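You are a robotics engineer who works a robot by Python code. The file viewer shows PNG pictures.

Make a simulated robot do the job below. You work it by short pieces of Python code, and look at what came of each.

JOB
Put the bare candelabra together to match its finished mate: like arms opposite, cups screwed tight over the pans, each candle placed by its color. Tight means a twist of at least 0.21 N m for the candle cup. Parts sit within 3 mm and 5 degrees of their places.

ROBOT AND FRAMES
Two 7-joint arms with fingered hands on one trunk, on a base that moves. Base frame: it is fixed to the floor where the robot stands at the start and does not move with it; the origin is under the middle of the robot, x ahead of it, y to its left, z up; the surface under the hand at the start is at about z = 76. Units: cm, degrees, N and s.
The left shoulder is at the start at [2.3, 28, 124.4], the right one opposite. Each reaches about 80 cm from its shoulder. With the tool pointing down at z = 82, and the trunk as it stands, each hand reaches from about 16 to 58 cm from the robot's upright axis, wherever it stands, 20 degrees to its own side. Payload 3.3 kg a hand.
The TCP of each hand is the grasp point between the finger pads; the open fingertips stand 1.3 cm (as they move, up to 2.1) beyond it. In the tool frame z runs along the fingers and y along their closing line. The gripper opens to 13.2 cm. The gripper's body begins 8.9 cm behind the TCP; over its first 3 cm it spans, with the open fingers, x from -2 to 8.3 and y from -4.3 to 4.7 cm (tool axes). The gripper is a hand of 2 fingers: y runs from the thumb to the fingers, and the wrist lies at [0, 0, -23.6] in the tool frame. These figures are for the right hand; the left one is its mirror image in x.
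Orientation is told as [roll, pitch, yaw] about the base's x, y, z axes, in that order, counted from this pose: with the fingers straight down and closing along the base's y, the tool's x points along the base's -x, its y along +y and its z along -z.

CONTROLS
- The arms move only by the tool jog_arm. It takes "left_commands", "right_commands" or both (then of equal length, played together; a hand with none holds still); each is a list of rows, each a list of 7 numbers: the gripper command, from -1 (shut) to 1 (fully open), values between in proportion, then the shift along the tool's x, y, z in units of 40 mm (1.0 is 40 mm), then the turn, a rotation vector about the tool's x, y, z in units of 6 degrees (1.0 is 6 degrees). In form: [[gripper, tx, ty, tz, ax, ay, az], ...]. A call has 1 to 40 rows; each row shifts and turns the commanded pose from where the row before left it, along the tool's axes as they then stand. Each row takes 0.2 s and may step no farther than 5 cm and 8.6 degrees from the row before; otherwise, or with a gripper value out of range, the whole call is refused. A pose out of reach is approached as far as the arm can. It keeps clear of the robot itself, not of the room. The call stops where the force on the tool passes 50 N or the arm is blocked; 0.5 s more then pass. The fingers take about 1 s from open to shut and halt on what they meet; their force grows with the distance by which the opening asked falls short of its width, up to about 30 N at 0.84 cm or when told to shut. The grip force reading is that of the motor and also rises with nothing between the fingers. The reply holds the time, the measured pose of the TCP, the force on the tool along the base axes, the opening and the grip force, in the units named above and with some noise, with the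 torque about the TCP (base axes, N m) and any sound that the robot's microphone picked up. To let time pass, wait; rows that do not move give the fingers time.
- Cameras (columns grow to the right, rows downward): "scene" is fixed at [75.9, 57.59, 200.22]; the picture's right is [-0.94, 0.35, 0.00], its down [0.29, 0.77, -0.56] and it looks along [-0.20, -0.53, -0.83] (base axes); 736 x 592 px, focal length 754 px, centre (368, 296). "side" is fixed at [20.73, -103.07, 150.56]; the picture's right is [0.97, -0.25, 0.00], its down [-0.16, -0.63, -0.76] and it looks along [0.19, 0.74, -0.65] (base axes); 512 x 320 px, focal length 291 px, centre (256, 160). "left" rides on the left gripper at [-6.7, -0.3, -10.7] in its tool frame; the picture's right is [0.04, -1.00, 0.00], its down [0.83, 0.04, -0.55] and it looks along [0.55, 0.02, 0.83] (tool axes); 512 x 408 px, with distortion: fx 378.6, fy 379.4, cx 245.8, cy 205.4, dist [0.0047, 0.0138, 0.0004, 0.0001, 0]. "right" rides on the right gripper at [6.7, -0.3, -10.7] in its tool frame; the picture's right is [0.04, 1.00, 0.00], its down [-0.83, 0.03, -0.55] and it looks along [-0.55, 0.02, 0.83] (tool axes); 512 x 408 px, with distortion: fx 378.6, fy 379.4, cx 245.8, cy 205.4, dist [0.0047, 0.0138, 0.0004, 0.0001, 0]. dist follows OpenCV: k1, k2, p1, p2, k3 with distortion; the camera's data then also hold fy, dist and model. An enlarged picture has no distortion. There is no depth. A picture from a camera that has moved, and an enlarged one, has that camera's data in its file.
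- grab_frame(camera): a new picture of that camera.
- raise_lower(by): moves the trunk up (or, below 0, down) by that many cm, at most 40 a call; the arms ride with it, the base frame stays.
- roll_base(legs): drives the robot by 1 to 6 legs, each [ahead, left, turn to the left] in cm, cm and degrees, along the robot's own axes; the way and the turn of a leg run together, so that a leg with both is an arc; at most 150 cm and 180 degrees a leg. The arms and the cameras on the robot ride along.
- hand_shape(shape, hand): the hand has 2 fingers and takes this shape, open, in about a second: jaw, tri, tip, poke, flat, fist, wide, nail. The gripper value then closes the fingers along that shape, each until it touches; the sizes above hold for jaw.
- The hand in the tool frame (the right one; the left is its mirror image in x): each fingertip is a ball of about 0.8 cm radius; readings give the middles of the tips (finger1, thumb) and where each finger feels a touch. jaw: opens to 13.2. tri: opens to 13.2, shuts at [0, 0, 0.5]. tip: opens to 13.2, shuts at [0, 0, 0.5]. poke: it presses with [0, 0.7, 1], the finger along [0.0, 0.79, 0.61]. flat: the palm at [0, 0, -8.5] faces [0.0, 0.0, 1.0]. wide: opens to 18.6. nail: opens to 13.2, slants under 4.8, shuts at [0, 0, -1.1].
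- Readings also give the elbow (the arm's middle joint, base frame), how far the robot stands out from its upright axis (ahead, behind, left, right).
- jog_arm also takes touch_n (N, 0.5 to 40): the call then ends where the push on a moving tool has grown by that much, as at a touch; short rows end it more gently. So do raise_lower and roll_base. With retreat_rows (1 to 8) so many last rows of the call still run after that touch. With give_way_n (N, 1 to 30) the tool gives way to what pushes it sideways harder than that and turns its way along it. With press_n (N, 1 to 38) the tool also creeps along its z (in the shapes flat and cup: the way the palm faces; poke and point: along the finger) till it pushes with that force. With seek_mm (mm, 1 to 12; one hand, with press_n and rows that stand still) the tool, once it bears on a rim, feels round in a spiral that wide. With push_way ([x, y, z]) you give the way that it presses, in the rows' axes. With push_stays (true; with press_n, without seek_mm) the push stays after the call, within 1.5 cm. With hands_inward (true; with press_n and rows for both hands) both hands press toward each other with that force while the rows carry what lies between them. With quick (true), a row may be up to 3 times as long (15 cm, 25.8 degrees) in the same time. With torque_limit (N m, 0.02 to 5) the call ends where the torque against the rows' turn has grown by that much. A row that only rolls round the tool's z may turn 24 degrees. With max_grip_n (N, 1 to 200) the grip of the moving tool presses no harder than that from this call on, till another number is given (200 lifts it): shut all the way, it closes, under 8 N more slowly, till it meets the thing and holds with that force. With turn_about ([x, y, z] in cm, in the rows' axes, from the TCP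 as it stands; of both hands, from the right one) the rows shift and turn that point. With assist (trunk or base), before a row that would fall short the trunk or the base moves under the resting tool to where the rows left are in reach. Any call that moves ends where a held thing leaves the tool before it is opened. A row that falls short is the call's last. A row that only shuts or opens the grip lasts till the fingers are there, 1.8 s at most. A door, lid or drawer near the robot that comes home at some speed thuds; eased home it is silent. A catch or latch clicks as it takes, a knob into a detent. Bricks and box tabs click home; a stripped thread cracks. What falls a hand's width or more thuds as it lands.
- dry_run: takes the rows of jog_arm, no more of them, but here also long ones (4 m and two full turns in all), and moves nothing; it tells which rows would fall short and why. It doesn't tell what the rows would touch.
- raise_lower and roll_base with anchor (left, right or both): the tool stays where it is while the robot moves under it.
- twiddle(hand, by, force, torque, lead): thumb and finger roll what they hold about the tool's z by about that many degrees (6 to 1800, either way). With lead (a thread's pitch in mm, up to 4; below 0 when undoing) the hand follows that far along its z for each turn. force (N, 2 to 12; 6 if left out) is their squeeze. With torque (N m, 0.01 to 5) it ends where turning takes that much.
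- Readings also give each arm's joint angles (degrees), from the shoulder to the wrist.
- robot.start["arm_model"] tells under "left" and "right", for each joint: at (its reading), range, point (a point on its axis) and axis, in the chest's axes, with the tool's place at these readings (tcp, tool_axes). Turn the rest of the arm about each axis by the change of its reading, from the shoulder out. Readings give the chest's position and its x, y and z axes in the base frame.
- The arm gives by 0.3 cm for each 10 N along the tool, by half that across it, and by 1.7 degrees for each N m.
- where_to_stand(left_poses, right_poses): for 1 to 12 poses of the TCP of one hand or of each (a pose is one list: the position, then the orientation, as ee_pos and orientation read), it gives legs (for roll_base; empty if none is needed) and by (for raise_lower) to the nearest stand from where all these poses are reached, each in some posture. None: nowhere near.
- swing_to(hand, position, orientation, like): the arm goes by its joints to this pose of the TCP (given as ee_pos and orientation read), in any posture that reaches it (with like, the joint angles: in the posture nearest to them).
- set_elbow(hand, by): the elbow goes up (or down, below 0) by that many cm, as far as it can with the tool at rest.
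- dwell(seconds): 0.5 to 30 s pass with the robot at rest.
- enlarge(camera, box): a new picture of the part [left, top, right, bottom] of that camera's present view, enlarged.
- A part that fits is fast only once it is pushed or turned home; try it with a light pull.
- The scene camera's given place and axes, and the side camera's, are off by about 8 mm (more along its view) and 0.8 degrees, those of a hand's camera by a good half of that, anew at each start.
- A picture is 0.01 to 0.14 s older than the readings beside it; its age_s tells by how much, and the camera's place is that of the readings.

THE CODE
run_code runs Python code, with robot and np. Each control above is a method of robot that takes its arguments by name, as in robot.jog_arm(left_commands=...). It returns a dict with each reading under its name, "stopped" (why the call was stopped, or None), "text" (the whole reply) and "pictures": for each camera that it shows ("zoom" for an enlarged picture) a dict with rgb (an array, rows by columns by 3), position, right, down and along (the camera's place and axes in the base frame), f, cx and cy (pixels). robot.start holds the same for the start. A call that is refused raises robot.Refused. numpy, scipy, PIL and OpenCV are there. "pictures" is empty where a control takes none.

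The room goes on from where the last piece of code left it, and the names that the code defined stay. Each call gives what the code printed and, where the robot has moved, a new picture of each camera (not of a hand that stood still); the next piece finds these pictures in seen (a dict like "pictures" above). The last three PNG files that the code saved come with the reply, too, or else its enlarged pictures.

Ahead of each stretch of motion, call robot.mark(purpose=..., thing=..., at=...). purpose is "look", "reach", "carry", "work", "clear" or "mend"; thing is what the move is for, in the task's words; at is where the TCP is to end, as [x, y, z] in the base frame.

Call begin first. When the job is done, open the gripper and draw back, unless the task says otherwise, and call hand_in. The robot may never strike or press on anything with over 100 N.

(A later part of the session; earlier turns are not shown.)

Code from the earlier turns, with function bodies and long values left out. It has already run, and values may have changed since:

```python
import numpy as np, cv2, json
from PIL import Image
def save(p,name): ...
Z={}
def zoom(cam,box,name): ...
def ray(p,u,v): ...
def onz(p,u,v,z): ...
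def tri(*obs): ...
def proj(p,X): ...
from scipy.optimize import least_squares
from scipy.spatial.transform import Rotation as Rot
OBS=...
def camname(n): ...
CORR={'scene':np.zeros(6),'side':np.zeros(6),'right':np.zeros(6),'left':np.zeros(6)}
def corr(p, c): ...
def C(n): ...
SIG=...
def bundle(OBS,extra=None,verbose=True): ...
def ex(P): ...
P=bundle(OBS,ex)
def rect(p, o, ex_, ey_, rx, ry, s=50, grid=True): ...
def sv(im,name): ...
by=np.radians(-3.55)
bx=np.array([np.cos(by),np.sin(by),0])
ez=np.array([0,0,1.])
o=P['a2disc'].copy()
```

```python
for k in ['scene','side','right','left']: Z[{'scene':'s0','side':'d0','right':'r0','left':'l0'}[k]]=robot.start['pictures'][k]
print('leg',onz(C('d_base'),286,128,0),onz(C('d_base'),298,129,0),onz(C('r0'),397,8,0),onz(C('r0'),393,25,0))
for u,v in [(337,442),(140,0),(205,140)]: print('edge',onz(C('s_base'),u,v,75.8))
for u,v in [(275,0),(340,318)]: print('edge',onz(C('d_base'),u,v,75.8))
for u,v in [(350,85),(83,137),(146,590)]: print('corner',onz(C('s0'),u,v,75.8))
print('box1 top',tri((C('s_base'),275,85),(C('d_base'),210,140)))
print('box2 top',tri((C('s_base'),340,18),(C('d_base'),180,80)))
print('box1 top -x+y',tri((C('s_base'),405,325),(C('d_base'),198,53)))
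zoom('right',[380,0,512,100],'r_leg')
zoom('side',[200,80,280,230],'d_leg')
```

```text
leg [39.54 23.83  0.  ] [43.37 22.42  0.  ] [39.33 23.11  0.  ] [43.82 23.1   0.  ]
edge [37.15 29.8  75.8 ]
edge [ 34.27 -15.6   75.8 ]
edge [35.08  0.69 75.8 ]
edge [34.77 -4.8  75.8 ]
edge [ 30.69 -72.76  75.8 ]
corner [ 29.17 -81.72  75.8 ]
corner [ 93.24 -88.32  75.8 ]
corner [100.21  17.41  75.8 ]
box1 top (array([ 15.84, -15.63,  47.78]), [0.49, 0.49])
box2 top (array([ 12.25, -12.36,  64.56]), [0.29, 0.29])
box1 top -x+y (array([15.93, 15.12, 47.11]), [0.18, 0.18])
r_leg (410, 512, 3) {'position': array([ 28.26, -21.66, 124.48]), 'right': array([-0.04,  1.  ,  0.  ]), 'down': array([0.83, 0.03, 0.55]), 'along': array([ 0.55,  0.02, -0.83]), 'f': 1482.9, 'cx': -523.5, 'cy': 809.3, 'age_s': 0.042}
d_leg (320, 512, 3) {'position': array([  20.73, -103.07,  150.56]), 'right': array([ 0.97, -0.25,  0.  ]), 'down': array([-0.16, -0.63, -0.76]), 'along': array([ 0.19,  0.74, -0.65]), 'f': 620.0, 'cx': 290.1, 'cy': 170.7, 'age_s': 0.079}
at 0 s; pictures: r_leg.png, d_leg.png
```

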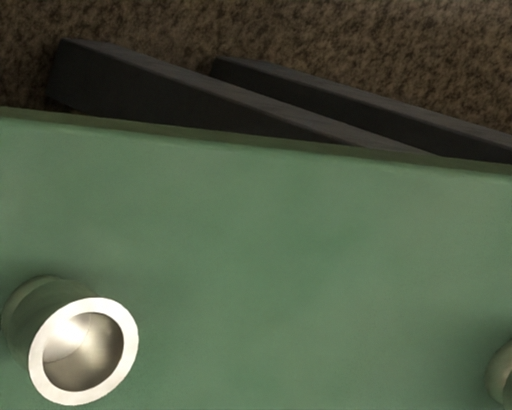

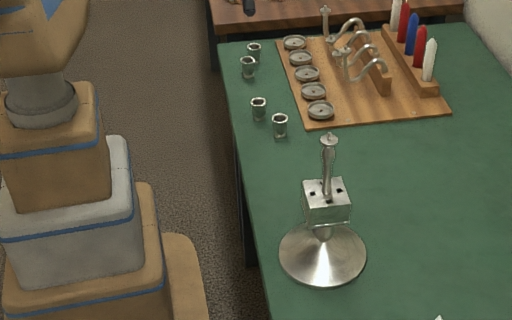

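```python
AM=robot.start['arm_model']
def rodr(ax,ang):
    K=np.array([[0,-ax[2],ax[1]],[ax[2],0,-ax[0]],[-ax[1],ax[0],0]]);return np.eye(3)+np.sin(ang)*K+(1-np.cos(ang))*K@K
def fk_chest(hand,q,full=False):
    m=AM[hand];R=np.eye(3);t=np.zeros(3);pts=[];axs=[]
    for i in range(7):
        a=np.array(m['axis'][i]);a=a/np.linalg.norm(a);p=np.array(m['point'][i])
        pts.append(R@p+t);axs.append(R@a)
        Ri=rodr(a,np.radians(q[i]-m['at'][i]))
        t=R@(p-Ri@p)+t;R=R@Ri
    T=np.array(m['tool_axes']).T
    pos=R@np.array(m['tcp'])+t;Rt=R@T
    return (pos,Rt,np.array(pts),np.array(axs)) if full else (pos,Rt)
R0=np.diag([-1.,1,-1])
def o2R(o): return Rot.from_euler('xyz',o,degrees=True).as_matrix()@R0
def R2o(R): return Rot.from_matrix(R@R0.T).as_euler('xyz',degrees=True)
st=robot.start
Rc=np.array(st['chest axes']).T
for h in ['left','right']:
    p,R,pts,axs=fk_chest(h,AM[h]['at'],True)
    print(h,Rc@p+st['chest position'],R2o(Rc@R),st[h+'_ee_pos'])
    print(fk_chest(h,[0,0,0,0,0,0,0],True)[2],fk_chest(h,[0,0,0,0,0,0,0],True)[3],fk_chest(h,[0,0,0,0,0,0,0])[0])
def ik(hand,pos,R,chest,Rch=np.eye(3),q0=None,iters=100,margin=3):
    lo,hi=np.array(AM[hand]['range']).T;lo=lo+margin;hi=hi-margin
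    q=np.array(AM[hand]['at'] if q0 is None else q0,float)
    pt=Rch.T@(np.asarray(pos)-chest);Rt=Rch.T@R
    for _ in range(iters):
        p,Rr,pts,axs=fk_chest(hand,q,True)
        e=np.r_[pt-p,20*Rot.from_matrix(Rt@Rr.T).as_rotvec()]
        if np.linalg.norm(e)<0.02: break
        J=np.vstack([np.cross(axs,p-pts).T,20*axs.T])
        free=np.ones(7,bool)
        for k in range(3):
            Jf=J*free;dq=Jf.T@np.linalg.solve(Jf@Jf.T+4*np.eye(6),e)
            bad=((q>=hi-1e-6)&(dq>0))|((q<=lo+1e-6)&(dq<0))
            if not (bad&free).any(): break
            free&=~bad
        dq=np.degrees(dq);dq*=min(1,15/max(np.abs(dq).max(),1e-9))
        q=np.clip(q+dq,lo,hi)
    return q,np.linalg.norm(e)
def pose(p,o): return list(p)+list(o)
tests={'arm4':pose([67,18,84],[0,0,-3.5]),'arm1':pose([66,0,84],[0,0,-3.5]),'hub':pose([42.4,-41.4,104],[0,0,0]),'cand5':pose([78,20,86],[0,-40,0]),'cup5':pose([36,-70.5,78.5],[0,0,0])}
for k,v in tests.items():
    for h in ['left','right']:
        r=robot.where_to_stand(**{h+'_poses':[v]});print(k,h,r['text'])
```

```text
left [ 33.12   8.87 114.09] [ 0.01 -0.1   0.05] [33.52, 8.82, 113.99]
[[  1.58  21.5    0.08]
 [  1.57  28.11   0.07]
 [  1.6   28.1   -8.66]
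 [  4.51  28.09 -29.03]
 [  1.75  28.07 -48.84]
 [  1.77  28.07 -55.92]
 [  1.79  28.07 -61.42]] [[ 0. -1.  0.]
 [ 1. -0.  0.]
 [-0.  0.  1.]
 [ 0. -1.  0.]
 [ 1.  0.  0.]
 [ 0. -1.  0.]
 [-0.  0.  1.]] [  1.85  28.06 -79.55]
right [ 34.55 -21.35 113.98] [ 0.06 -0.19 -0.03] [34.92, -21.47, 113.8]
[[  1.58 -21.33   0.11]
 [  1.58 -27.94   0.12]
 [  1.61 -27.94  -8.62]
 [  4.51 -27.95 -28.99]
 [  1.75 -27.97 -48.8 ]
 [  1.77 -27.97 -55.88]
 [  1.79 -27.97 -61.38]] [[ 0. -1.  0.]
 [-1.  0. -0.]
 [ 0. -0. -1.]
 [-0. -1.  0.]
 [-1.  0. -0.]
 [-0. -1.  0.]
 [ 0. -0. -1.]] [  1.86 -27.99 -79.51]
arm4 left legs: [[15.0, 0.0, 0.0], [0.0, 0.0, -15.0]]
by: -10.0
arm4 right legs: [[7.5, 7.5, 0.0], [0.0, 0.0, 60.0]]
by: 0.0
arm1 left legs: [[22.5, -7.5, 0.0]]
by: -20.0
arm1 right legs: [[15.0, 0.0, 0.0], [0.0, 0.0, 30.0]]
by: 0.0
hub left legs: [[15.0, -37.5, 0.0]]
by: -10.0
hub right legs: []
by: 0.0
cand5 left legs: [[15.0, 0.0, 0.0]]
by: -20.0
cand5 right legs: [[7.5, 22.5, 0.0], [0.0, 0.0, 30.0]]
by: -10.0
cup5 left legs: [[7.5, -52.5, 0.0], [0.0, 0.0, -30.0]]
by: -10.0
cup5 right legs: [[7.5, -7.5, 0.0]]
by: -10.0
at 0 s; pictures: scene, side
```

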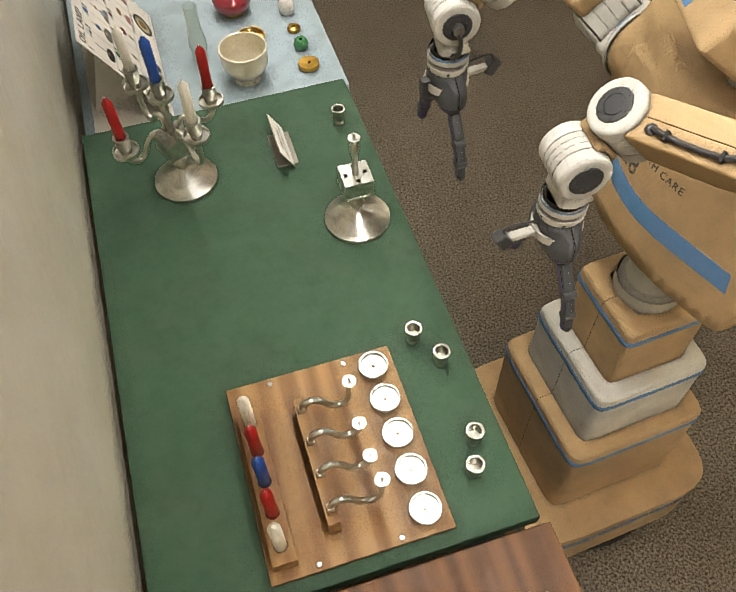

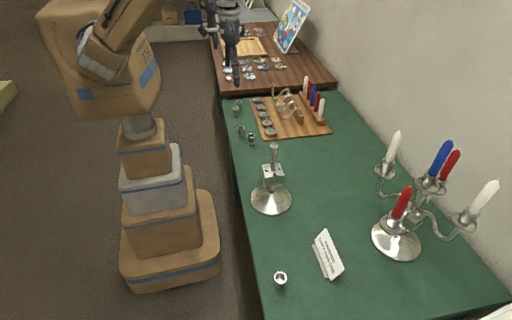

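```python
for i in range(5):
    r=robot.grab_frame(camera='right');p=r['pictures']['right']
    print(r.get('t'),r.get('right_ee_pos'),r.get('right_orientation'),p['position'],np.round(p['along'],4).tolist(),np.round(p['right'],4).tolist())
print(r['text']);print(r.keys())
zoom('side',[20,0,260,150],'d_chest')
zoom('scene',[540,0,736,340],'s_chest')
```

```text
None None None [ 28.26 -21.66 124.48] [0.5529, 0.0234, -0.8329] [-0.0398, 0.9992, 0.0017]
None None None [ 28.26 -21.66 124.48] [0.5529, 0.0234, -0.8329] [-0.0398, 0.9992, 0.0017]
None None None [ 28.26 -21.66 124.48] [0.5529, 0.0234, -0.8329] [-0.0398, 0.9992, 0.0017]
None None None [ 28.26 -21.66 124.48] [0.5529, 0.0234, -0.8329] [-0.0398, 0.9992, 0.0017]
None None None [ 28.26 -21.66 124.48] [0.5529, 0.0234, -0.8329] [-0.0398, 0.9992, 0.0017]
taken
dict_keys(['stopped', 'text', 'taken', 'pictures'])
d_chest (320, 512, 3) {'position': array([  20.73, -103.07,  150.56]), 'right': array([ 0.97, -0.25,  0.  ]), 'down': array([-0.16, -0.63, -0.76]), 'along': array([ 0.19,  0.74, -0.65]), 'f': 620.0, 'cx': 503.5, 'cy': 341.3, 'age_s': 0.079}
s_chest (592, 736, 3) {'position': array([ 75.9 ,  57.59, 200.22]), 'right': array([-0.94,  0.35,  0.  ]), 'down': array([ 0.29,  0.77, -0.56]), 'along': array([-0.2 , -0.53, -0.83]), 'f': 1313.1, 'cx': 95.2, 'cy': 515.4, 'age_s': 0.072}
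at 0 s; pictures: d_chest.png, s_chest.png
```

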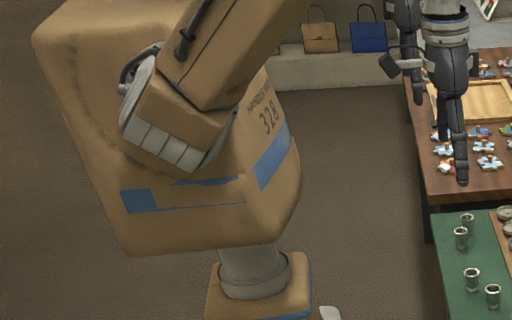

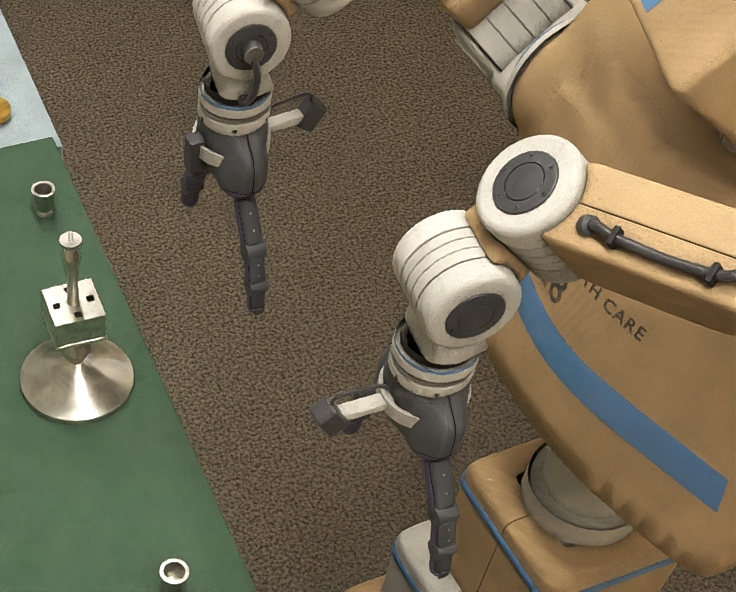

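```python
HUB=np.array([42.44,-41.39,89.61]);HY=-4.4
def Rz(d): return Rot.from_euler('z',d,degrees=True).as_matrix()
def u2(d): return np.array([np.cos(np.radians(d)),np.sin(np.radians(d)),0])
def chest_at(x,y,h,dz): return np.array([x,y,0])+Rz(h)@np.array([0.9,-0.1,124.1+dz]),Rz(h)
def best_ik(hand,pos,R,ch,Rch,q0):
    q,e=ik(hand,pos,R,ch,Rch,q0,iters=60)
    return q,e
pts={'arm1':(66,0,84),'arm4':(67,18,84),'arm4h':(67,18,93),'pan1':(52.6,-5.8,77.5),'pan5':(54.4,22,77.5),'cup2':(40.3,-2.9,79),'cup4':(44,18.7,79),'cup5':(36,-70.5,79),
 'C':(42.4,-41.4,106),'+x':(53.2,-42.2,95),'-x':(31.7,-40.6,95),'+y':(43.3,-30.7,99),'-y':(41.6,-52.1,99),'-xh':(31.7,-40.6,112),'Ch':(42.4,-41.4,118)}
def freeyaw_ik(hand,pos,ch,Rch,tilt=0,az=0,q0=None):
    lo,hi=np.array(AM[hand]['range']).T
    d=Rz(az)@np.array([np.sin(np.radians(tilt)),0,-np.cos(np.radians(tilt))])
    q=np.array(AM[hand]['at'] if q0 is None else q0,float);mid=(lo+hi)/2;half=(hi-lo)/2
    pt=Rch.T@(np.asarray(pos)-ch);dt=Rch.T@d
    def f(x):
        p,R=fk_chest(hand,np.r_[x,0]);return np.r_[(p-pt)*10,(R[:,2]-dt)*200,((x-mid[:6])/half[:6])**4]
    s=least_squares(f,np.clip(q[:6],lo[:6]+1,hi[:6]-1),bounds=(lo[:6],hi[:6]),max_nfev=40)
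    return s.x,np.linalg.norm(s.fun[:6])/10
for hand,stand in [('right',(15,4,25,0)),('right',(15,4,25,-8)),('right',(16,0,30,-8)),('right',(14,5,20,-8)),('left',(12,-36,-10,-8))]:
    ch,Rch=chest_at(*stand);print(hand,stand)
    for k,p in pts.items():
        q,e=freeyaw_ik(hand,p,ch,Rch)
        el=Rch@fk_chest(hand,np.r_[q,0],True)[2][3]+ch
        print('  ',k,np.round(q),round(e,1),np.round(el))
```

```text
right (15, 4, 25, 0)
   arm1 [  90.   23. -116.   75.  -64.    6.] 0.0 [ 58. -17. 123.]
   arm4 [  84.  -19. -147.   23.  -49.   43.] 1.7 [ 49.   1. 119.]
   arm4h [  96.  -19. -147.   29.  -55.   52.] 0.9 [ 49.   1. 125.]
   pan1 [  78.   34. -116.  109.  -61.  -19.] 0.0 [ 58. -23. 118.]
   pan5 [  78.  -23. -133.   37.  -53.   22.] 1.4 [ 46.   2. 117.]
   cup2 [  79.   13. -124.  126.  -65.  -29.] 0.0 [ 56. -12. 117.]
   cup4 [  77.  -17. -111.   65.  -69.   -4.] 0.0 [ 48.   1. 117.]
   cup5 [ 117.  117. -147.   26.  -60.   21.] 1.6 [ 32. -49. 117.]
   C [ 148.   53. -147.  144.  -84.   33.] 16.6 [ 49. -36. 139.]
   +x [ 129.   85. -147.   87.  -84.    8.] 8.7 [ 46. -45. 125.]
   -x [  12.  144. -112.  144.    1.    0.] 1.1 [ 32. -40. 145.]
   +y [ 144.   71. -147.  144.  -84.   18.] 7.7 [ 48. -41. 132.]
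   -y [ 48. 141. -83. 114. -57.  20.] 0.0 [ 24. -45. 138.]
   -xh [ 170.   46. -147.  144.  -84.   64.] 20.1 [ 43. -36. 145.]
   Ch [ 170.   38. -147.  144.  -84.   54.] 17.7 [ 42. -33. 147.]
right (15, 4, 25, -8)
   arm1 [ 104.   24. -121.   84.  -66.   16.] 0.0 [ 58. -17. 122.]
   arm4 [  95.  -19. -147.   28.  -55.   51.] 1.0 [ 49.   1. 116.]
   arm4h [ 108.  -18. -147.   34.  -58.   59.] 1.0 [ 49.   1. 122.]
   pan1 [  94.   35. -119.  121.  -65.  -10.] 0.0 [ 58. -23. 117.]
   pan5 [  90.  -23. -128.   43.  -61.   27.] 0.3 [ 47.   3. 115.]
   cup2 [  98.    9. -122.  140.  -63.  -17.] 0.0 [ 56. -10. 119.]
   cup4 [  94.  -16. -113.   80.  -67.    8.] 0.0 [ 49.   1. 117.]
   cup5 [  82.  113. -136.   40.  -51.   41.] 0.0 [ 32. -49. 116.]
   C [ 170.   42. -147.  144.  -84.   52.] 17.1 [ 43. -34. 138.]
   +x [ 143.   55. -147.  144.  -84.   12.] 15.6 [ 50. -36. 129.]
   -x [ 122.   67. -147.  144.  -84.   19.] 18.6 [ 51. -39. 121.]
   +y [ 167.   59. -147.  144.  -84.   43.] 8.5 [ 45. -40. 132.]
   -y [ 130.   49. -147.  144.  -84.   24.] 25.4 [ 53. -32. 127.]
   -xh [ 170.   36. -147.  144.  -84.   69.] 20.7 [ 42. -32. 140.]
   Ch [ 170.   27. -147.  144.  -84.   58.] 20.7 [ 40. -28. 142.]
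right (16, 0, 30, -8)
   arm1 [ 105.   25. -121.   89.  -65.   14.] 0.0 [ 60. -18. 122.]
   arm4 [  95.  -18. -147.   28.  -55.   51.] 0.9 [ 50.  -0. 116.]
   arm4h [ 108.  -18. -147.   34.  -58.   59.] 1.0 [ 50.  -1. 122.]
   pan1 [  94.   32. -120.  124.  -65.  -11.] 0.0 [ 61. -21. 117.]
   pan5 [  91.  -23. -131.   43.  -58.   29.] 0.7 [ 48.   2. 115.]
   cup2 [  98.    4. -121.  138.  -63.  -16.] 0.0 [ 57.  -8. 119.]
   cup4 [  93.  -18. -113.   73.  -67.   10.] 0.0 [ 50.   0. 117.]
   cup5 [  81.  130. -124.   57.  -57.   26.] 0.0 [ 29. -52. 117.]
   C [ 170.   44. -147.  144.  -84.   58.] 16.9 [ 47. -36. 138.]
   +x [ 142.   56. -147.  144.  -84.   18.] 14.9 [ 55. -37. 129.]
   -x [ 117.   75. -147.  144.  -84.   17.] 19.1 [ 54. -42. 118.]
   +y [ 169.   60. -147.  144.  -84.   49.] 9.4 [ 49. -42. 131.]
   -y [ 121.   53. -147.  144.  -84.   22.] 24.7 [ 58. -34. 124.]
   -xh [ 170.   38. -147.  144.  -84.   75.] 21.1 [ 46. -34. 139.]
   Ch [ 170.   28. -147.  144.  -84.   66.] 20.3 [ 44. -30. 142.]
right (14, 5, 20, -8)
   arm1 [ 102.   15. -122.   72.  -66.   20.] 0.0 [ 54. -16. 121.]
   arm4 [  94.  -22. -147.   27.  -51.   50.] 2.3 [ 47.  -0. 116.]
   arm4h [ 107.  -21. -147.   32.  -54.   58.] 2.2 [ 46.  -0. 122.]
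   pan1 [  95.   31. -119.  114.  -64.   -7.] 0.0 [ 55. -23. 117.]
   pan5 [  89.  -23. -123.   43.  -62.   22.] 1.5 [ 46.   1. 114.]
   cup2 [  98.   11. -121.  135.  -63.  -14.] 0.0 [ 54. -14. 119.]
   cup4 [  93.  -19. -113.   74.  -68.    9.] 0.0 [ 47.  -0. 117.]
   cup5 [  68.  104. -132.   44.  -40.   45.] 0.0 [ 31. -49. 116.]
   C [ 170.   43. -147.  144.  -84.   45.] 15.0 [ 38. -36. 138.]
   +x [ 136.   73. -147.   85.  -84.   16.] 10.3 [ 43. -43. 122.]
   -x [ 134.   62. -147.  144.  -84.   24.] 16.5 [ 46. -40. 125.]
   +y [ 168.   60. -147.  144.  -84.   38.] 5.8 [ 39. -42. 131.]
   -y [ 141.   47. -147.  144.  -84.   25.] 23.5 [ 47. -34. 131.]
   -xh [ 170.   36. -147.  144.  -84.   63.] 18.6 [ 37. -33. 140.]
   Ch [ 170.   28. -147.  144.  -84.   51.] 19.3 [ 37. -30. 142.]
left (12, -36, -10, -8)
   arm1 [ 101.   38. -126.   58.  -70.   22.] 0.0 [ 46.   3. 119.]
   arm4 [  92.   39. -147.   20.  -60.   50.] 1.6 [ 46.   4. 115.]
   arm4h [ 107.   40. -147.   24.  -75.   45.] 2.3 [ 45.   4. 121.]
   pan1 [  94.   53. -117.  106.  -67.   -4.] 0.0 [ 42.   9. 116.]
   pan5 [  87.   69. -112.   53.  -69.   14.] 0.0 [ 36.  15. 114.]
   cup2 [  96.   71. -119.  137.  -72.  -16.] 0.0 [ 36.  15. 116.]
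   cup4 [ 64.  94. -83.  96. -71.  -0.] 0.0 [ 25.  20. 116.]
   cup5 [ 60. -23. -82.  63. -58. -31.] 13.4 [ 39. -26. 104.]
   C [ 142.  -10. -109.   89.  -60.   52.] 0.0 [ 36. -20. 138.]
   +x [ 120.  -17. -123.   65.  -63.   43.] 0.0 [ 41. -24. 128.]
   -x [129. -14. -98. 114. -57.  27.] 0.0 [ 39. -22. 133.]
   +y [ 133.   10. -109.  117.  -60.   33.] 0.0 [ 41. -10. 135.]
   -y [ 127.  -23. -105.   74.  -62.   39.] 2.5 [ 37. -26. 131.]
   -xh [153.  -7. -92.  99. -60.  60.] 0.0 [ 31. -17. 142.]
   Ch [ 162.  -16. -126.   72.  -44.   82.] 0.0 [ 27. -21. 142.]
at 0 s; pictures: none, as the robot has not moved
```

```python
def fk_batch(hand,Q):
    m=AM[hand];n=len(Q);R=np.tile(np.eye(3),(n,1,1));t=np.zeros((n,3));el=None
    for i in range(7):
        a=np.array(m['axis'][i]);a=a/np.linalg.norm(a);p=np.array(m['point'][i])
        if i==3: el=R@p+t
        Ri=Rot.from_rotvec(np.radians(Q[:,i]-m['at'][i])[:,None]*a).as_matrix()
        t=np.einsum('nij,nj->ni',R,p-Ri@p)+t;R=R@Ri
    return R@np.array(m['tcp'])+t,R@np.array(m['tool_axes']).T,el
rng=np.random.default_rng(0)
lo,hi=np.array(AM['right']['range']).T
N=1500000
Q=rng.uniform(lo+5,hi-5,(N,7));Q[:,4:]=0
p,R,el=fk_batch('right',Q)
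# solve J5,J6 so that the tool points down: zero pose: x5 axis=-x, x6 axis=-y, tool z=-z
Rz0=fk_chest('right',np.zeros(7))[1]
Rf=R@Rz0.T
d=np.einsum('nji,j->ni',Rf,np.array([0,0,-1.]))
q6=np.degrees(np.arcsin(np.clip(d[:,0],-1,1)));q5=np.degrees(np.arctan2(-d[:,1],-d[:,2]))
alt=np.abs(q5)>90
q6=np.where(alt,np.sign(q6)*180-q6,q6);q5=np.where(alt,q5-np.sign(q5)*180,q5)
Q[:,4]=q5;Q[:,5]=q6
ok=(np.abs(q5)<80)&(np.abs(q6)<110)
Q=Q[ok];p,R,el=fk_batch('right',Q)
print(len(Q),np.abs(R[:,2,2]+1).max())
WS=(Q,p,R,el)
import matplotlib;matplotlib.use('Agg');import matplotlib.pyplot as plt
fig,ax=plt.subplots(2,3,figsize=(15,12))
for a,z in zip(ax.flat,[-48,-40,-32,-24,-16,-8]):
    m=(np.abs(p[:,2]-z)<1)&(p[:,0]>-5)
    up=Q[:,5]>-30
    a.scatter(-p[m&up,1],p[m&up,0],s=2,c='r');a.scatter(-p[m&~up,1],p[m&~up,0],s=2,c='b');a.set_title(str(z));a.set_aspect('equal');a.grid();a.set_xlim(-25,85);a.set_ylim(-5,60)
plt.tight_layout();plt.savefig('ws.png',dpi=80)
```

```text
626028 2.8955723627932528e-05
Traceback (most recent call last):
  File "code15", line 27, in <module>
    import matplotlib;matplotlib.use('Agg');import matplotlib.pyplot as plt
    ^^^^^^^^^^^^^^^^^
ModuleNotFoundError: No module named 'matplotlib'
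at 0 s; pictures: none, as the robot has not moved
```

```python
ims=[]
for z in [-48,-40,-32,-24,-16,-8]:
    im=np.full((65*4,110*4,3),255,np.uint8)
    m=(np.abs(p[:,2]-z)<1.5)&(p[:,0]>-5)
    up=(Q[:,5]>-30)&(el[:,2]>p[:,2]+23.6)
    for mm,col in [(m&~up,(0,0,255)),(m&up,(255,0,0))]:
        for x,y in p[mm][:,:2]:
            cv2.circle(im,(int((-y+25)*4),int((60-x)*4)),0,col,-1)
    for x in range(0,61,10): cv2.line(im,(0,(60-x)*4),(440,(60-x)*4),(0,0,0),1);cv2.putText(im,str(x),(0,(60-x)*4),0,.4,(0,0,0))
    for y in range(20,-90,-10): cv2.line(im,((25-y)*4,0),((25-y)*4,260),(0,0,0),1);cv2.putText(im,str(y),((25-y)*4,255),0,.4,(0,0,0))
    cv2.putText(im,str(z),(380,30),0,.8,(0,120,0),2)
    ims.append(im)
sv(np.vstack([np.hstack(ims[i:i+2]) for i in (0,2,4)]),'ws')
```

```text
at 0 s; pictures: ws.png
```

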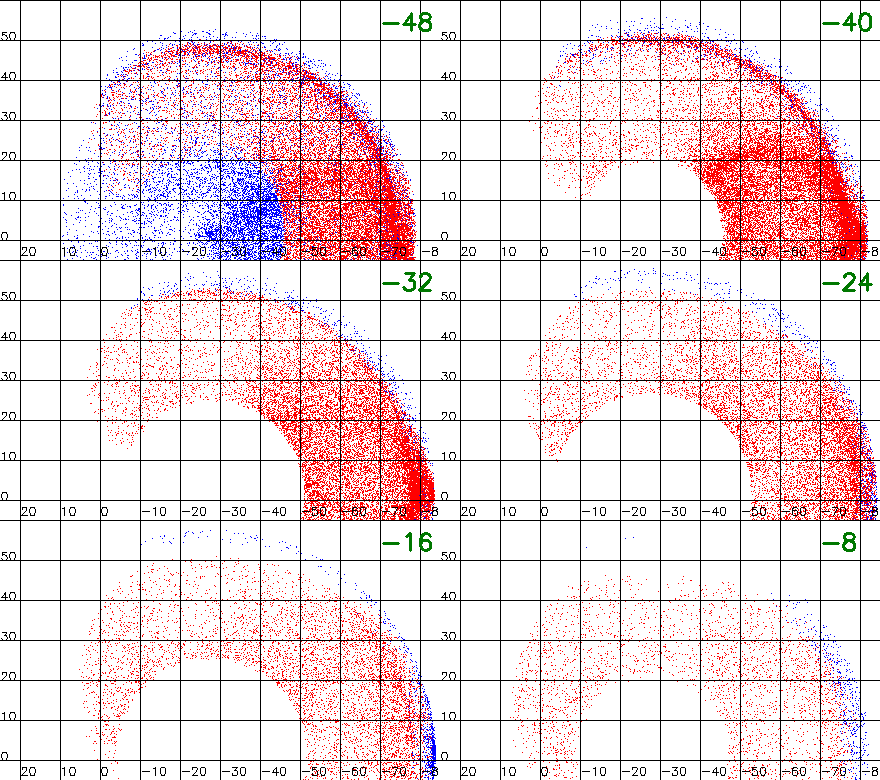

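```python
def TR(yaw,tilt=0,az=0):
    # tool yaw (0: camera toward -x); fingers lean by tilt toward azimuth az
    ax=np.cross([0,0,-1.],u2(az))
    return Rot.from_rotvec(np.radians(tilt)*ax).as_matrix()@Rz(yaw)@R0
def rel_row(p0,Ra,p1,Rb,g):
    return [float(g)]+list(Ra.T@(np.asarray(p1)-p0)/4)+list(np.degrees(Rot.from_matrix(Ra.T@Rb).as_rotvec())/6)
def virt(stand,p,R):
    x,y,h,dz=stand
    return Rz(-h)@(np.asarray(p,float)-[x,y,dz]),Rz(-h)@R
def dry_virtual(stand,wps):
    p0=np.array(st['right_ee_pos']);Ra=o2R(st['right_orientation']);rows=[]
    for w in wps:
        p1,Rb=virt(stand,w[0],TR(*w[1:]))
        rows.append(rel_row(p0,Ra,p1,Rb,0));p0,Ra=p1,Rb
    r=robot.dry_run(right_commands=rows)
    return r
S=(8,16,22,0)
r=dry_virtual(S,[((66,0,92),-3.5),((66,0,84),-3.5),((66,0,92),-3.5),((55,-25,100),-50),((42.8,-37.2,98),-94),((42.8,-37.2,92),-94),((42.8,-37.2,100),-94),((55,-20,100),-50),((67,18,92),-3.5),((67,18,84),-3.5)])
print(r['text'],r.keys())
```

```text
right hand would fall short: row 4, 5, 6, 7, 8, 9, 10 (row 4: joint 3, 5 at its end (1 is at the shoulder); short by 3.2 cm and 5.0 degrees; another posture of the arm reaches the last pose; with assist the robot looks for a place from which the rows are in reach)
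right fingertips at the last pose, as now bent (base frame): [[58.6, -13.4, 83.7], [52.2, -26.7, 83.7]] dict_keys(['stopped', 'text', 'right hand would fall short', 'right fingertips at the last pose, as now bent (base frame)', 'pictures'])
at 0 s; pictures: scene, side
```

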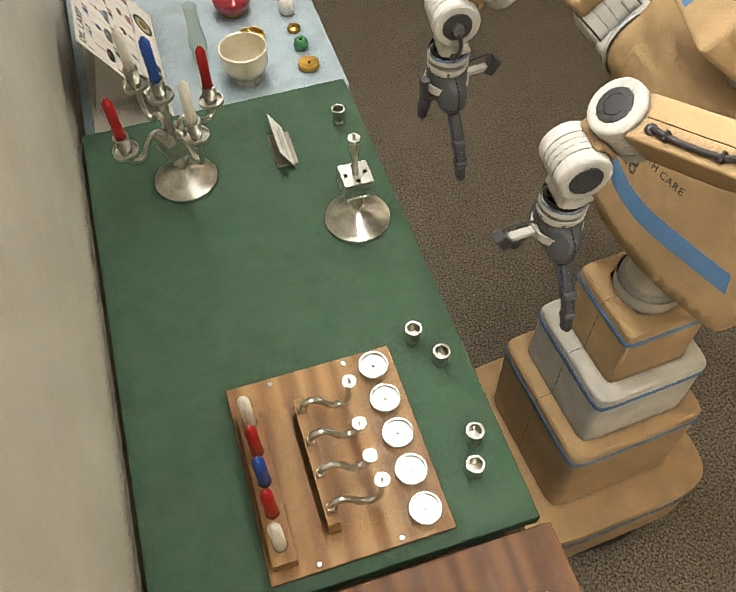

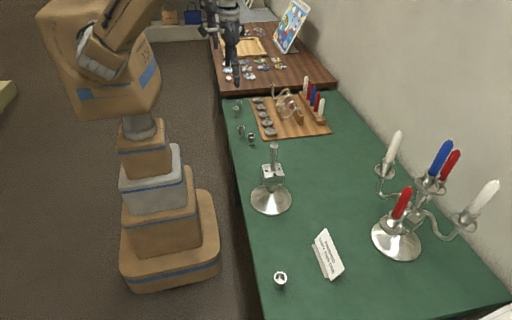

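```python
def sample_ws(N,seed,lo_,hi_):
    rng=np.random.default_rng(seed)
    Q=rng.uniform(lo_,hi_,(N,7));Q[:,4:]=0
    p,R,el=fk_batch('right',Q)
    d=np.einsum('nji,j->ni',R@Rz0.T,np.array([0,0,-1.]))
    q6=np.degrees(np.arcsin(np.clip(d[:,0],-1,1)));q5=np.degrees(np.arctan2(-d[:,1],-d[:,2]))
    alt=np.abs(q5)>90
    q6=np.where(alt,np.sign(q6)*180-q6,q6);q5=np.where(alt,q5-np.sign(q5)*180,q5)
    Q[:,4]=q5;Q[:,5]=q6
    Q=Q[(np.abs(q5)<81)&(np.abs(q6)<110)]
    return (Q,)+fk_batch('right',Q)
Q,p,R,el=sample_ws(2000000,1,[20,-20,-144,8,0,0,0],[167,110,-60,141,1,1,1])
ims=[]
for z in [-48,-40,-32,-24,-16,-8]:
    im=np.full((65*4,110*4,3),255,np.uint8)
    m=(np.abs(p[:,2]-z)<1)&(p[:,0]>-5)
    up=(Q[:,1]<70)&(Q[:,5]>-50)
    for mm,col in [(m&~up,(0,0,255)),(m&up,(255,0,0))]:
        xy=p[mm];ii=((60-xy[:,0])*4).astype(int);jj=((25-xy[:,1])*4).astype(int);k=(ii>=0)&(ii<260)&(jj>=0)&(jj<440)
        im[ii[k],jj[k]]=col
    for x in range(0,61,10): cv2.line(im,(0,(60-x)*4),(440,(60-x)*4),(0,0,0),1);cv2.putText(im,str(x),(0,(60-x)*4),0,.4,(0,0,0))
    for y in range(20,-90,-10): cv2.line(im,((25-y)*4,0),((25-y)*4,260),(0,0,0),1);cv2.putText(im,str(y),((25-y)*4,255),0,.4,(0,0,0))
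    cv2.putText(im,str(z),(380,30),0,.8,(0,120,0),2)
    ims.append(im)
sv(np.vstack([np.hstack(ims[i:i+2]) for i in (0,2,4)]),'ws')
```

```text
at 0 s; pictures: ws.png
```

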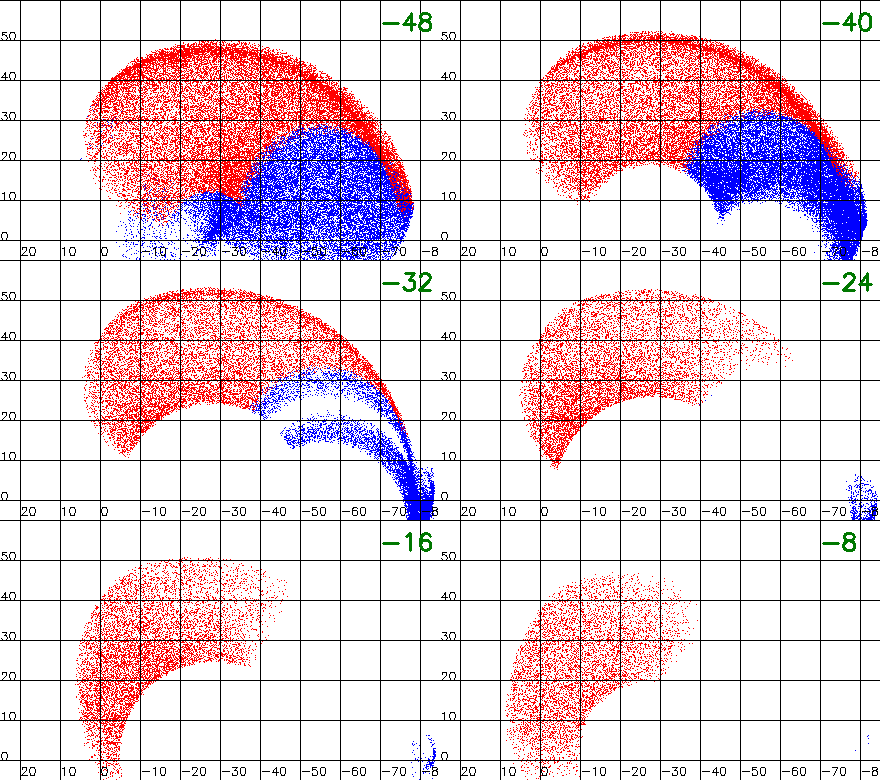

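```python
def dry_virtual(stand,wps,hand='left',show=True):
    p0=np.array(st[hand+'_ee_pos']);Ra=o2R(st[hand+'_orientation']);rows=[]
    for w in wps:
        p1,Rb=virt(stand,w[0],TR(*w[1:]))
        rows.append(rel_row(p0,Ra,p1,Rb,0));p0,Ra=p1,Rb
    try:
        r=robot.dry_run(**{hand+'_commands':rows})
        t=r['text'].split('\n')[0]
    except robot.Refused as e: t='REFUSED '+str(e)
    if show: print(t)
    return t
for S in [(3.5,-32.5,-35,0),(5,-31,-35,0),(6,-30,-42,0)]:
    print(S,'hub',virt(S,HUB,np.eye(3))[0],'shoulder',np.array(S[:2])+(Rz(S[2])@[2.3,28,0])[:2])
    dry_virtual(S,[((55,-15,102),70),((66,0,92),176.5),((66,0,84),176.5),((66,0,92),176.5),((58,-22,97),90),((46.6,-41.7,98),-4.4),((46.6,-41.7,92),-4.4),((46.6,-41.7,100),-4.4),((58,-20,98),90),((67,18,92),176.5,15,0),((67,18,84),176.5,15,0),((67,18,92),176.5,15,0),((55,-15,96),130,15,-45),((42.8,-37.2,98),85.6,15,-90),((42.8,-37.2,92),85.6,15,-90)])
    dry_virtual(S,[((55,-15,95),70),((54.4,22,84),86.5),((54.4,22,77.5),86.5),((54.4,22,82),86.5),((52,-15,92),86.5),((42.4,-41.4,104),86.5),((41.6,-52,99),86.5),((41.6,-52,106),86.5),((31.7,-40.6,103),86.5),((31.7,-40.6,92),86.5),((31.7,-40.6,103),86.5),((45,-20,100),86.5),((45,-8,86),86.5),((40.3,-2.9,84),86.5),((40.3,-2.9,79),86.5)])
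    dry_virtual(S,[((55,-15,95),70),((44,18.7,84),86.5),((44,18.7,79),86.5),((44,18.7,84),86.5),((50,-10,88),86.5),((50,-25,100),86.5),((42.4,-41.4,106),86.5),((53.2,-42.2,104),86.5),((53.2,-42.2,95),86.5),((53.2,-42.2,104),86.5),((43.3,-30.7,104),86.5),((43.3,-30.7,99),86.5)])
```

```text
(3.5, -32.5, -35, 0) hub [37.   15.05 89.61] shoulder [ 21.44 -10.88]
every row is in reach
left hand would fall short: row 2, 3 (row 2: joint 3, 5 at its end (1 is at the shoulder); short by 26.0 cm and 11.0 degrees; another posture of the arm reaches the last pose; with assist the robot looks for a place from which the rows are in reach)
left hand would fall short: row 2, 3, 4, 5 (row 2: joint 3, 5 at its end (1 is at the shoulder); short by 26.9 cm and 12.0 degrees; another posture of the arm reaches the last pose; with assist the robot looks for a place from which the rows are in reach)
(5, -31, -35, 0) hub [36.63 12.96 89.61] shoulder [22.94 -9.38]
every row is in reach
left hand would fall short: row 2, 3 (row 2: joint 3, 5 at its end (1 is at the shoulder); short by 25.8 cm and 11.0 degrees; another posture of the arm reaches the last pose; with assist the robot looks for a place from which the rows are in reach)
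left hand would fall short: row 2, 3, 4, 5 (row 2: joint 3, 5 at its end (1 is at the shoulder); short by 26.3 cm and 11.0 degrees; another posture of the arm reaches the last pose; with assist the robot looks for a place from which the rows are in reach)
(6, -30, -42, 0) hub [34.7  15.92 89.61] shoulder [ 26.44 -10.73]
left hand would fall short: row 1, 2, 3, 4, 5, 10, 11, 12, 13, 14 (row 1: joint 3, 5 at its end (1 is at the shoulder); short by 0.4 cm and 1.0 degrees; another posture of the arm reaches the last pose; with assist the robot looks for a place from which the rows are in reach)
left hand would fall short: row 2, 3, 4, 5, 12, 13, 14, 15 (row 2: joint 3, 5 at its end (1 is at the shoulder); short by 35.1 cm and 15.0 degrees; another posture of the arm reaches the last pose; with assist the robot looks for a place from which the rows are in reach)
left hand would fall short: row 2, 3, 4, 5 (row 2: joint 3, 5 at its end (1 is at the shoulder); short by 33.8 cm and 15.0 degrees; another posture of the arm reaches the last pose; with assist the robot looks for a place from which the rows are in reach)
at 0 s; pictures: scene, side
```

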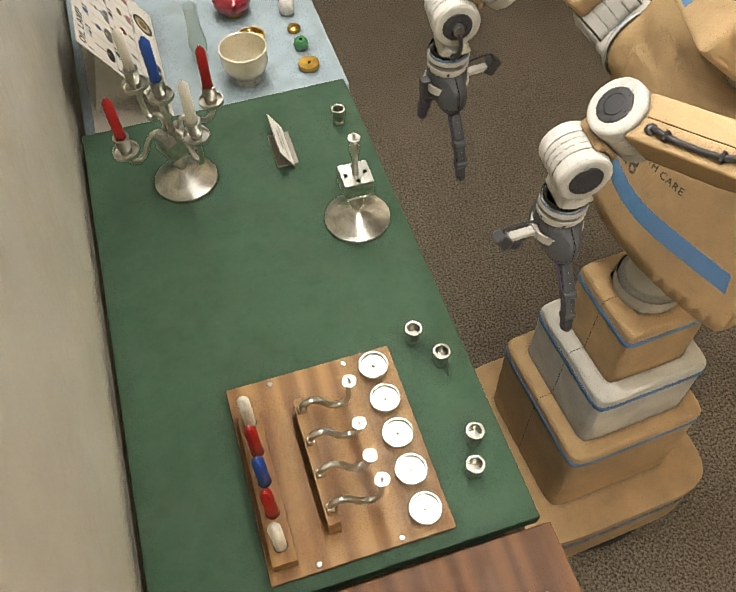

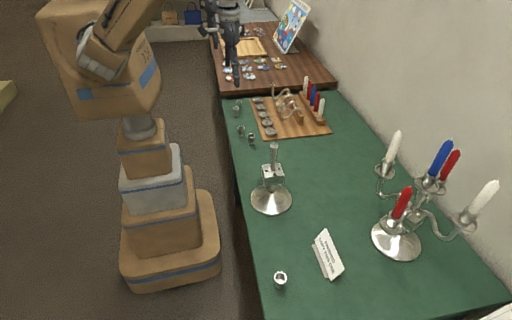

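```python
for S in [(3.5,-32.5,-35,0),(4.5,-33.5,-30,0),(4.5,-33.5,-30,-3)]:
    print(S,'hub',virt(S,HUB,np.eye(3))[0],'shoulder',np.array(S[:2])+(Rz(S[2])@[2.3,28,0])[:2])
    for wps in [
     [((52,-18,88),86.5),((52,-6,81),86.5),((53,8,81),86.5),((54.4,22,81),86.5),((54.4,22,77.5),86.5),((54.4,22,81),86.5),((52,-12,83),86.5),((48,-25,100),86.5),((42.4,-41.4,104),86.5),((41.6,-52,103),86.5),((41.6,-52,99),86.5)],
     [((52,-18,88),86.5),((48,-6,84),86.5),((44,18.7,84),86.5),((44,18.7,79),86.5),((44,18.7,84),86.5),((48,-10,85),86.5),((48,-25,100),86.5),((42.4,-41.4,106),86.5)],
     [((52,-18,88),86.5),((48,-6,84),86.5),((41.4,13.2,84),86.5),((41.4,13.2,79),86.5),((41.4,13.2,84),86.5),((48,-10,85),86.5),((48,-25,100),86.5),((42.4,-41.4,106),86.5)],
     [((52,-18,88),86.5),((40.3,-2.9,84),86.5),((40.3,-2.9,79),86.5),((40.3,-2.9,84),86.5),((48,-10,85),86.5),((48,-25,100),86.5),((42.4,-41.4,106),86.5)]]:
        print('   ',dry_virtual(S,wps,show=False)[:150])
```

```text
(3.5, -32.5, -35, 0) hub [37.   15.05 89.61] shoulder [ 21.44 -10.88]
    every row is in reach
    every row is in reach
    every row is in reach
    every row is in reach
(4.5, -33.5, -30, 0) hub [36.8  12.14 89.61] shoulder [ 20.49 -10.4 ]
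    every row is in reach
    every row is in reach
    every row is in reach
    every row is in reach
(4.5, -33.5, -30, -3) hub [36.8  12.14 92.61] shoulder [ 20.49 -10.4 ]
    every row is in reach
    every row is in reach
    every row is in reach
    every row is in reach
at 0 s; pictures: scene, side
```

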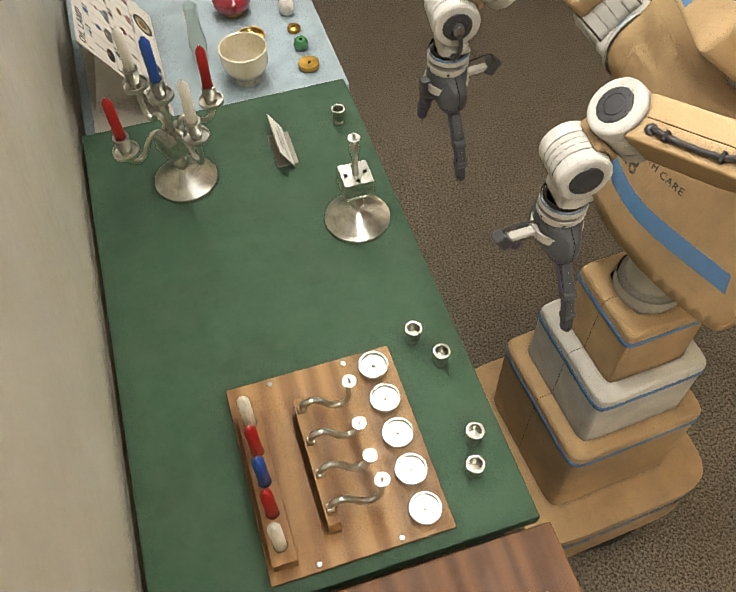

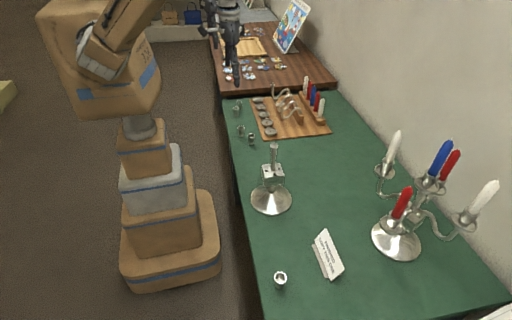

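```python
zoom('scene',[345,305,468,405],'s_pc')
zoom('side',[228,100,313,153],'d_pc')
zoom('right',[315,125,400,195],'r_pan')
```

```text
s_pc (592, 736, 3) {'position': array([ 75.9 ,  57.59, 200.22]), 'right': array([-0.94,  0.35,  0.  ]), 'down': array([ 0.29,  0.77, -0.56]), 'along': array([-0.2 , -0.53, -0.83]), 'f': 4464.5, 'cx': 140.1, 'cy': -53.3, 'age_s': 0.072}
d_pc (320, 512, 3) {'position': array([  20.73, -103.07,  150.56]), 'right': array([ 0.97, -0.25,  0.  ]), 'down': array([-0.16, -0.63, -0.76]), 'along': array([ 0.19,  0.74, -0.65]), 'f': 1750.6, 'cx': 168.7, 'cy': 361.8, 'age_s': 0.079}
r_pan (410, 512, 3) {'position': array([ 28.26, -21.66, 124.48]), 'right': array([-0.04,  1.  ,  0.  ]), 'down': array([0.83, 0.03, 0.55]), 'along': array([ 0.55,  0.02, -0.83]), 'f': 2222.3, 'cx': -399.1, 'cy': 470.7, 'age_s': 0.042}
at 0 s; pictures: s_pc.png, d_pc.png, r_pan.png
```

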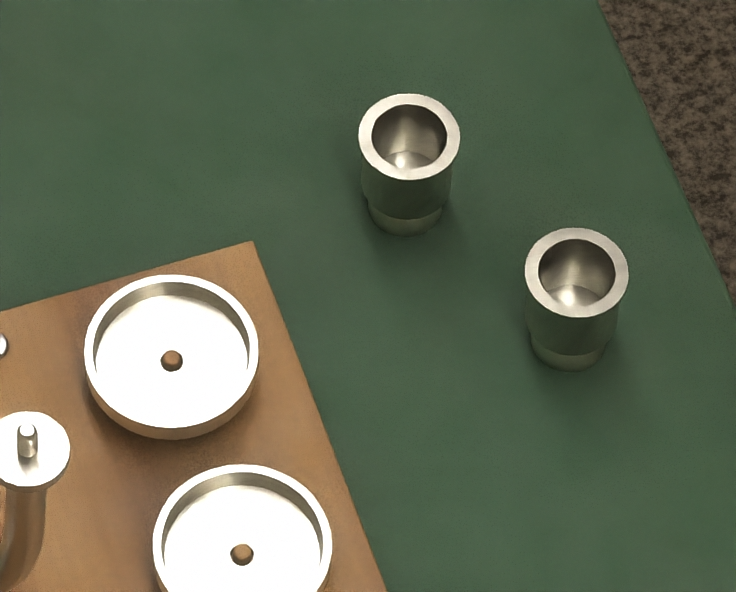

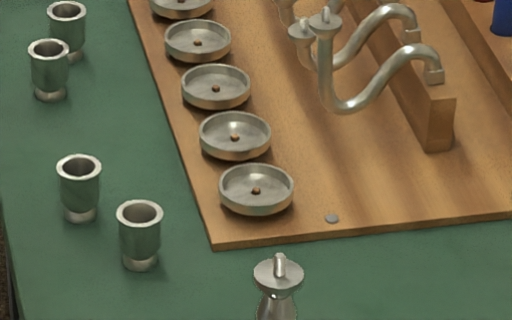

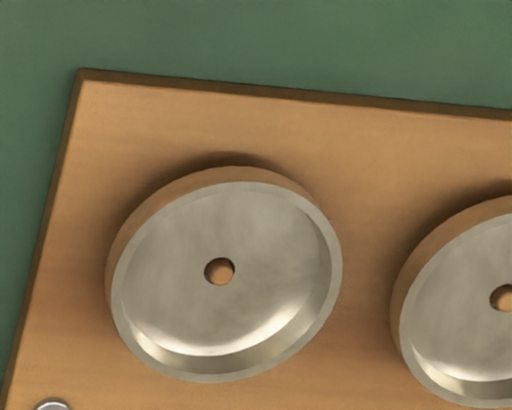

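```python
zoom('scene',[215,385,338,485],'s_c123')
zoom('side',[280,70,365,123],'d_cand')
zoom('right',[315,60,425,140],'r_cup12')
```

```text
s_c123 (592, 736, 3) {'position': array([ 75.9 ,  57.59, 200.22]), 'right': array([-0.94,  0.35,  0.  ]), 'down': array([ 0.29,  0.77, -0.56]), 'along': array([-0.2 , -0.53, -0.83]), 'f': 4464.5, 'cx': 909.7, 'cy': -526.9, 'age_s': 0.072}
d_cand (320, 512, 3) {'position': array([  20.73, -103.07,  150.56]), 'right': array([ 0.97, -0.25,  0.  ]), 'down': array([-0.16, -0.63, -0.76]), 'along': array([ 0.19,  0.74, -0.65]), 'f': 1750.6, 'cx': -144.6, 'cy': 542.5, 'age_s': 0.079}
r_cup12 (410, 512, 3) {'position': array([ 28.26, -21.66, 124.48]), 'right': array([-0.04,  1.  ,  0.  ]), 'down': array([0.83, 0.03, 0.55]), 'along': array([ 0.55,  0.02, -0.83]), 'f': 1766.8, 'cx': -322.7, 'cy': 695.1, 'age_s': 0.042}
at 0 s; pictures: s_c123.png, d_cand.png, r_cup12.png
```

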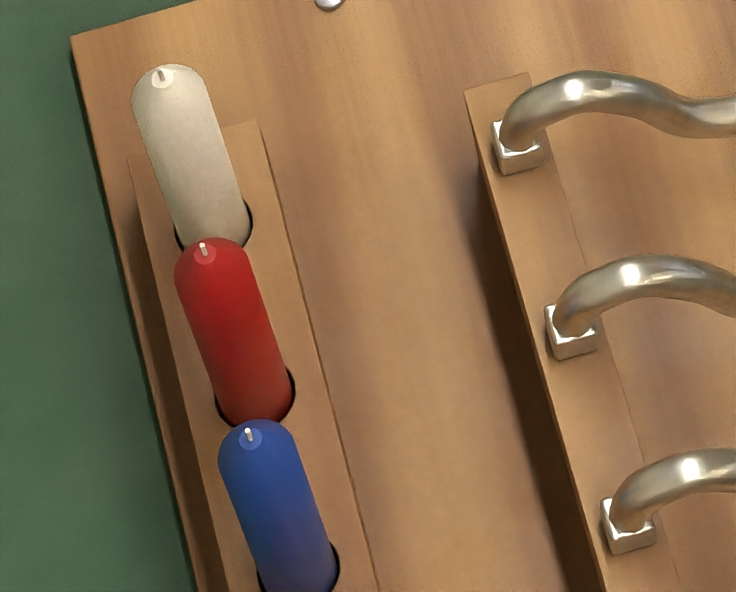

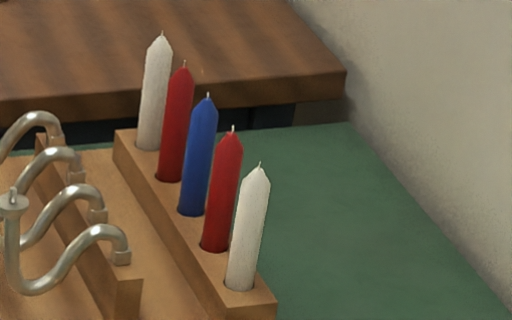

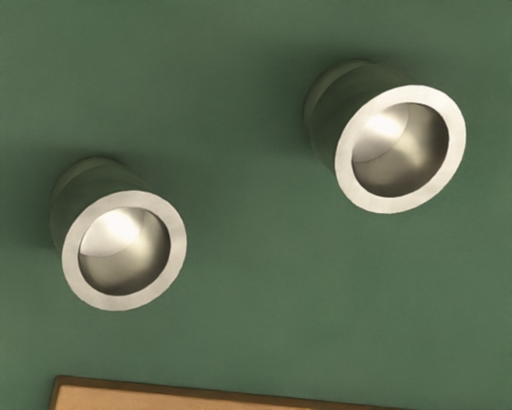

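```python
LOG=[]
def rep(r,hand='left',keys=('ee_pos','orientation','force','wrist_torque','opening','gripper_force','joint angles')):
    LOG.append(r)
    print('t',r.get('t'),'stopped',r.get('stopped'),' '.join(f"{k}={r.get(hand+'_'+k)}" for k in keys))
    std={'stopped','text','t','pictures','trunk travel left (down, up)','robot x, y, heading','stands out','chest position','chest axes'}
    for k in r:
        if k in std: continue
        if k.split('_',1)[-1] in ('ee_pos','orientation','force','wrist_torque','opening','gripper_force','joint angles','shape','fingertips','elbow'): continue
        print('   ',k,r[k])
    return r
tgt=np.array([4.5,-32.5,0]);th=-32
v=Rz(-th/2)@tgt/np.sinc(np.radians(th/2)/np.pi)
robot.mark(purpose='reach',thing='candelabra arms on the board',at=[37.6,-42.8,114])
r=robot.roll_base(legs=[[float(v[0]),float(v[1]),th]])
print(r['text']);LOG.append(r)
```

```text
t: 2.6
left_ee_pos: [37.41, -43.44, 113.86]
left_orientation: [0.2, 0.1, -32.2]
left_force: [-0.5, -0.2, 0.4]
left_wrist_torque: [0.0, 0.03, 0.03]
left_opening: 13.18
left_gripper_force: 0.0
left_shape: jaw
left_fingertips: [[0.02, 7.39, 0.47], [0.05, -7.56, 0.49]]
left_joint angles: [144.4, 4.3, -115.5, 100.6, -58.5, 48.7, -82.0]
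left_elbow: [36.67, -20.41, 147.38]
right_ee_pos: [22.54, -69.73, 113.76]
right_orientation: [0.3, 0.1, -32.3]
right_force: [-0.2, 0.3, 0.6]
right_wrist_torque: [0.01, -0.01, -0.05]
right_opening: 13.18
right_gripper_force: 0.1
right_shape: jaw
right_fingertips: [[-0.03, 7.38, 0.51], [-0.04, -7.41, 0.57]]
right_joint angles: [139.9, 25.6, -112.9, 108.1, -77.0, 41.4, 78.3]
right_elbow: [2.06, -76.46, 144.44]
trunk travel left (down, up): [-52.5, 23.6]
robot x, y, heading: [4.34, -32.61, -32.2]
stands out: [42.7, 31.1, 34.4, 45.0]
chest position: [5.06, -33.28, 124.35]
chest axes: [[0.8454, -0.5338, -0.0183], [0.5339, 0.8455, 0.0013], [0.0148, -0.0108, 0.9998]]
at 3 s; pictures: scene, right, left, side
```

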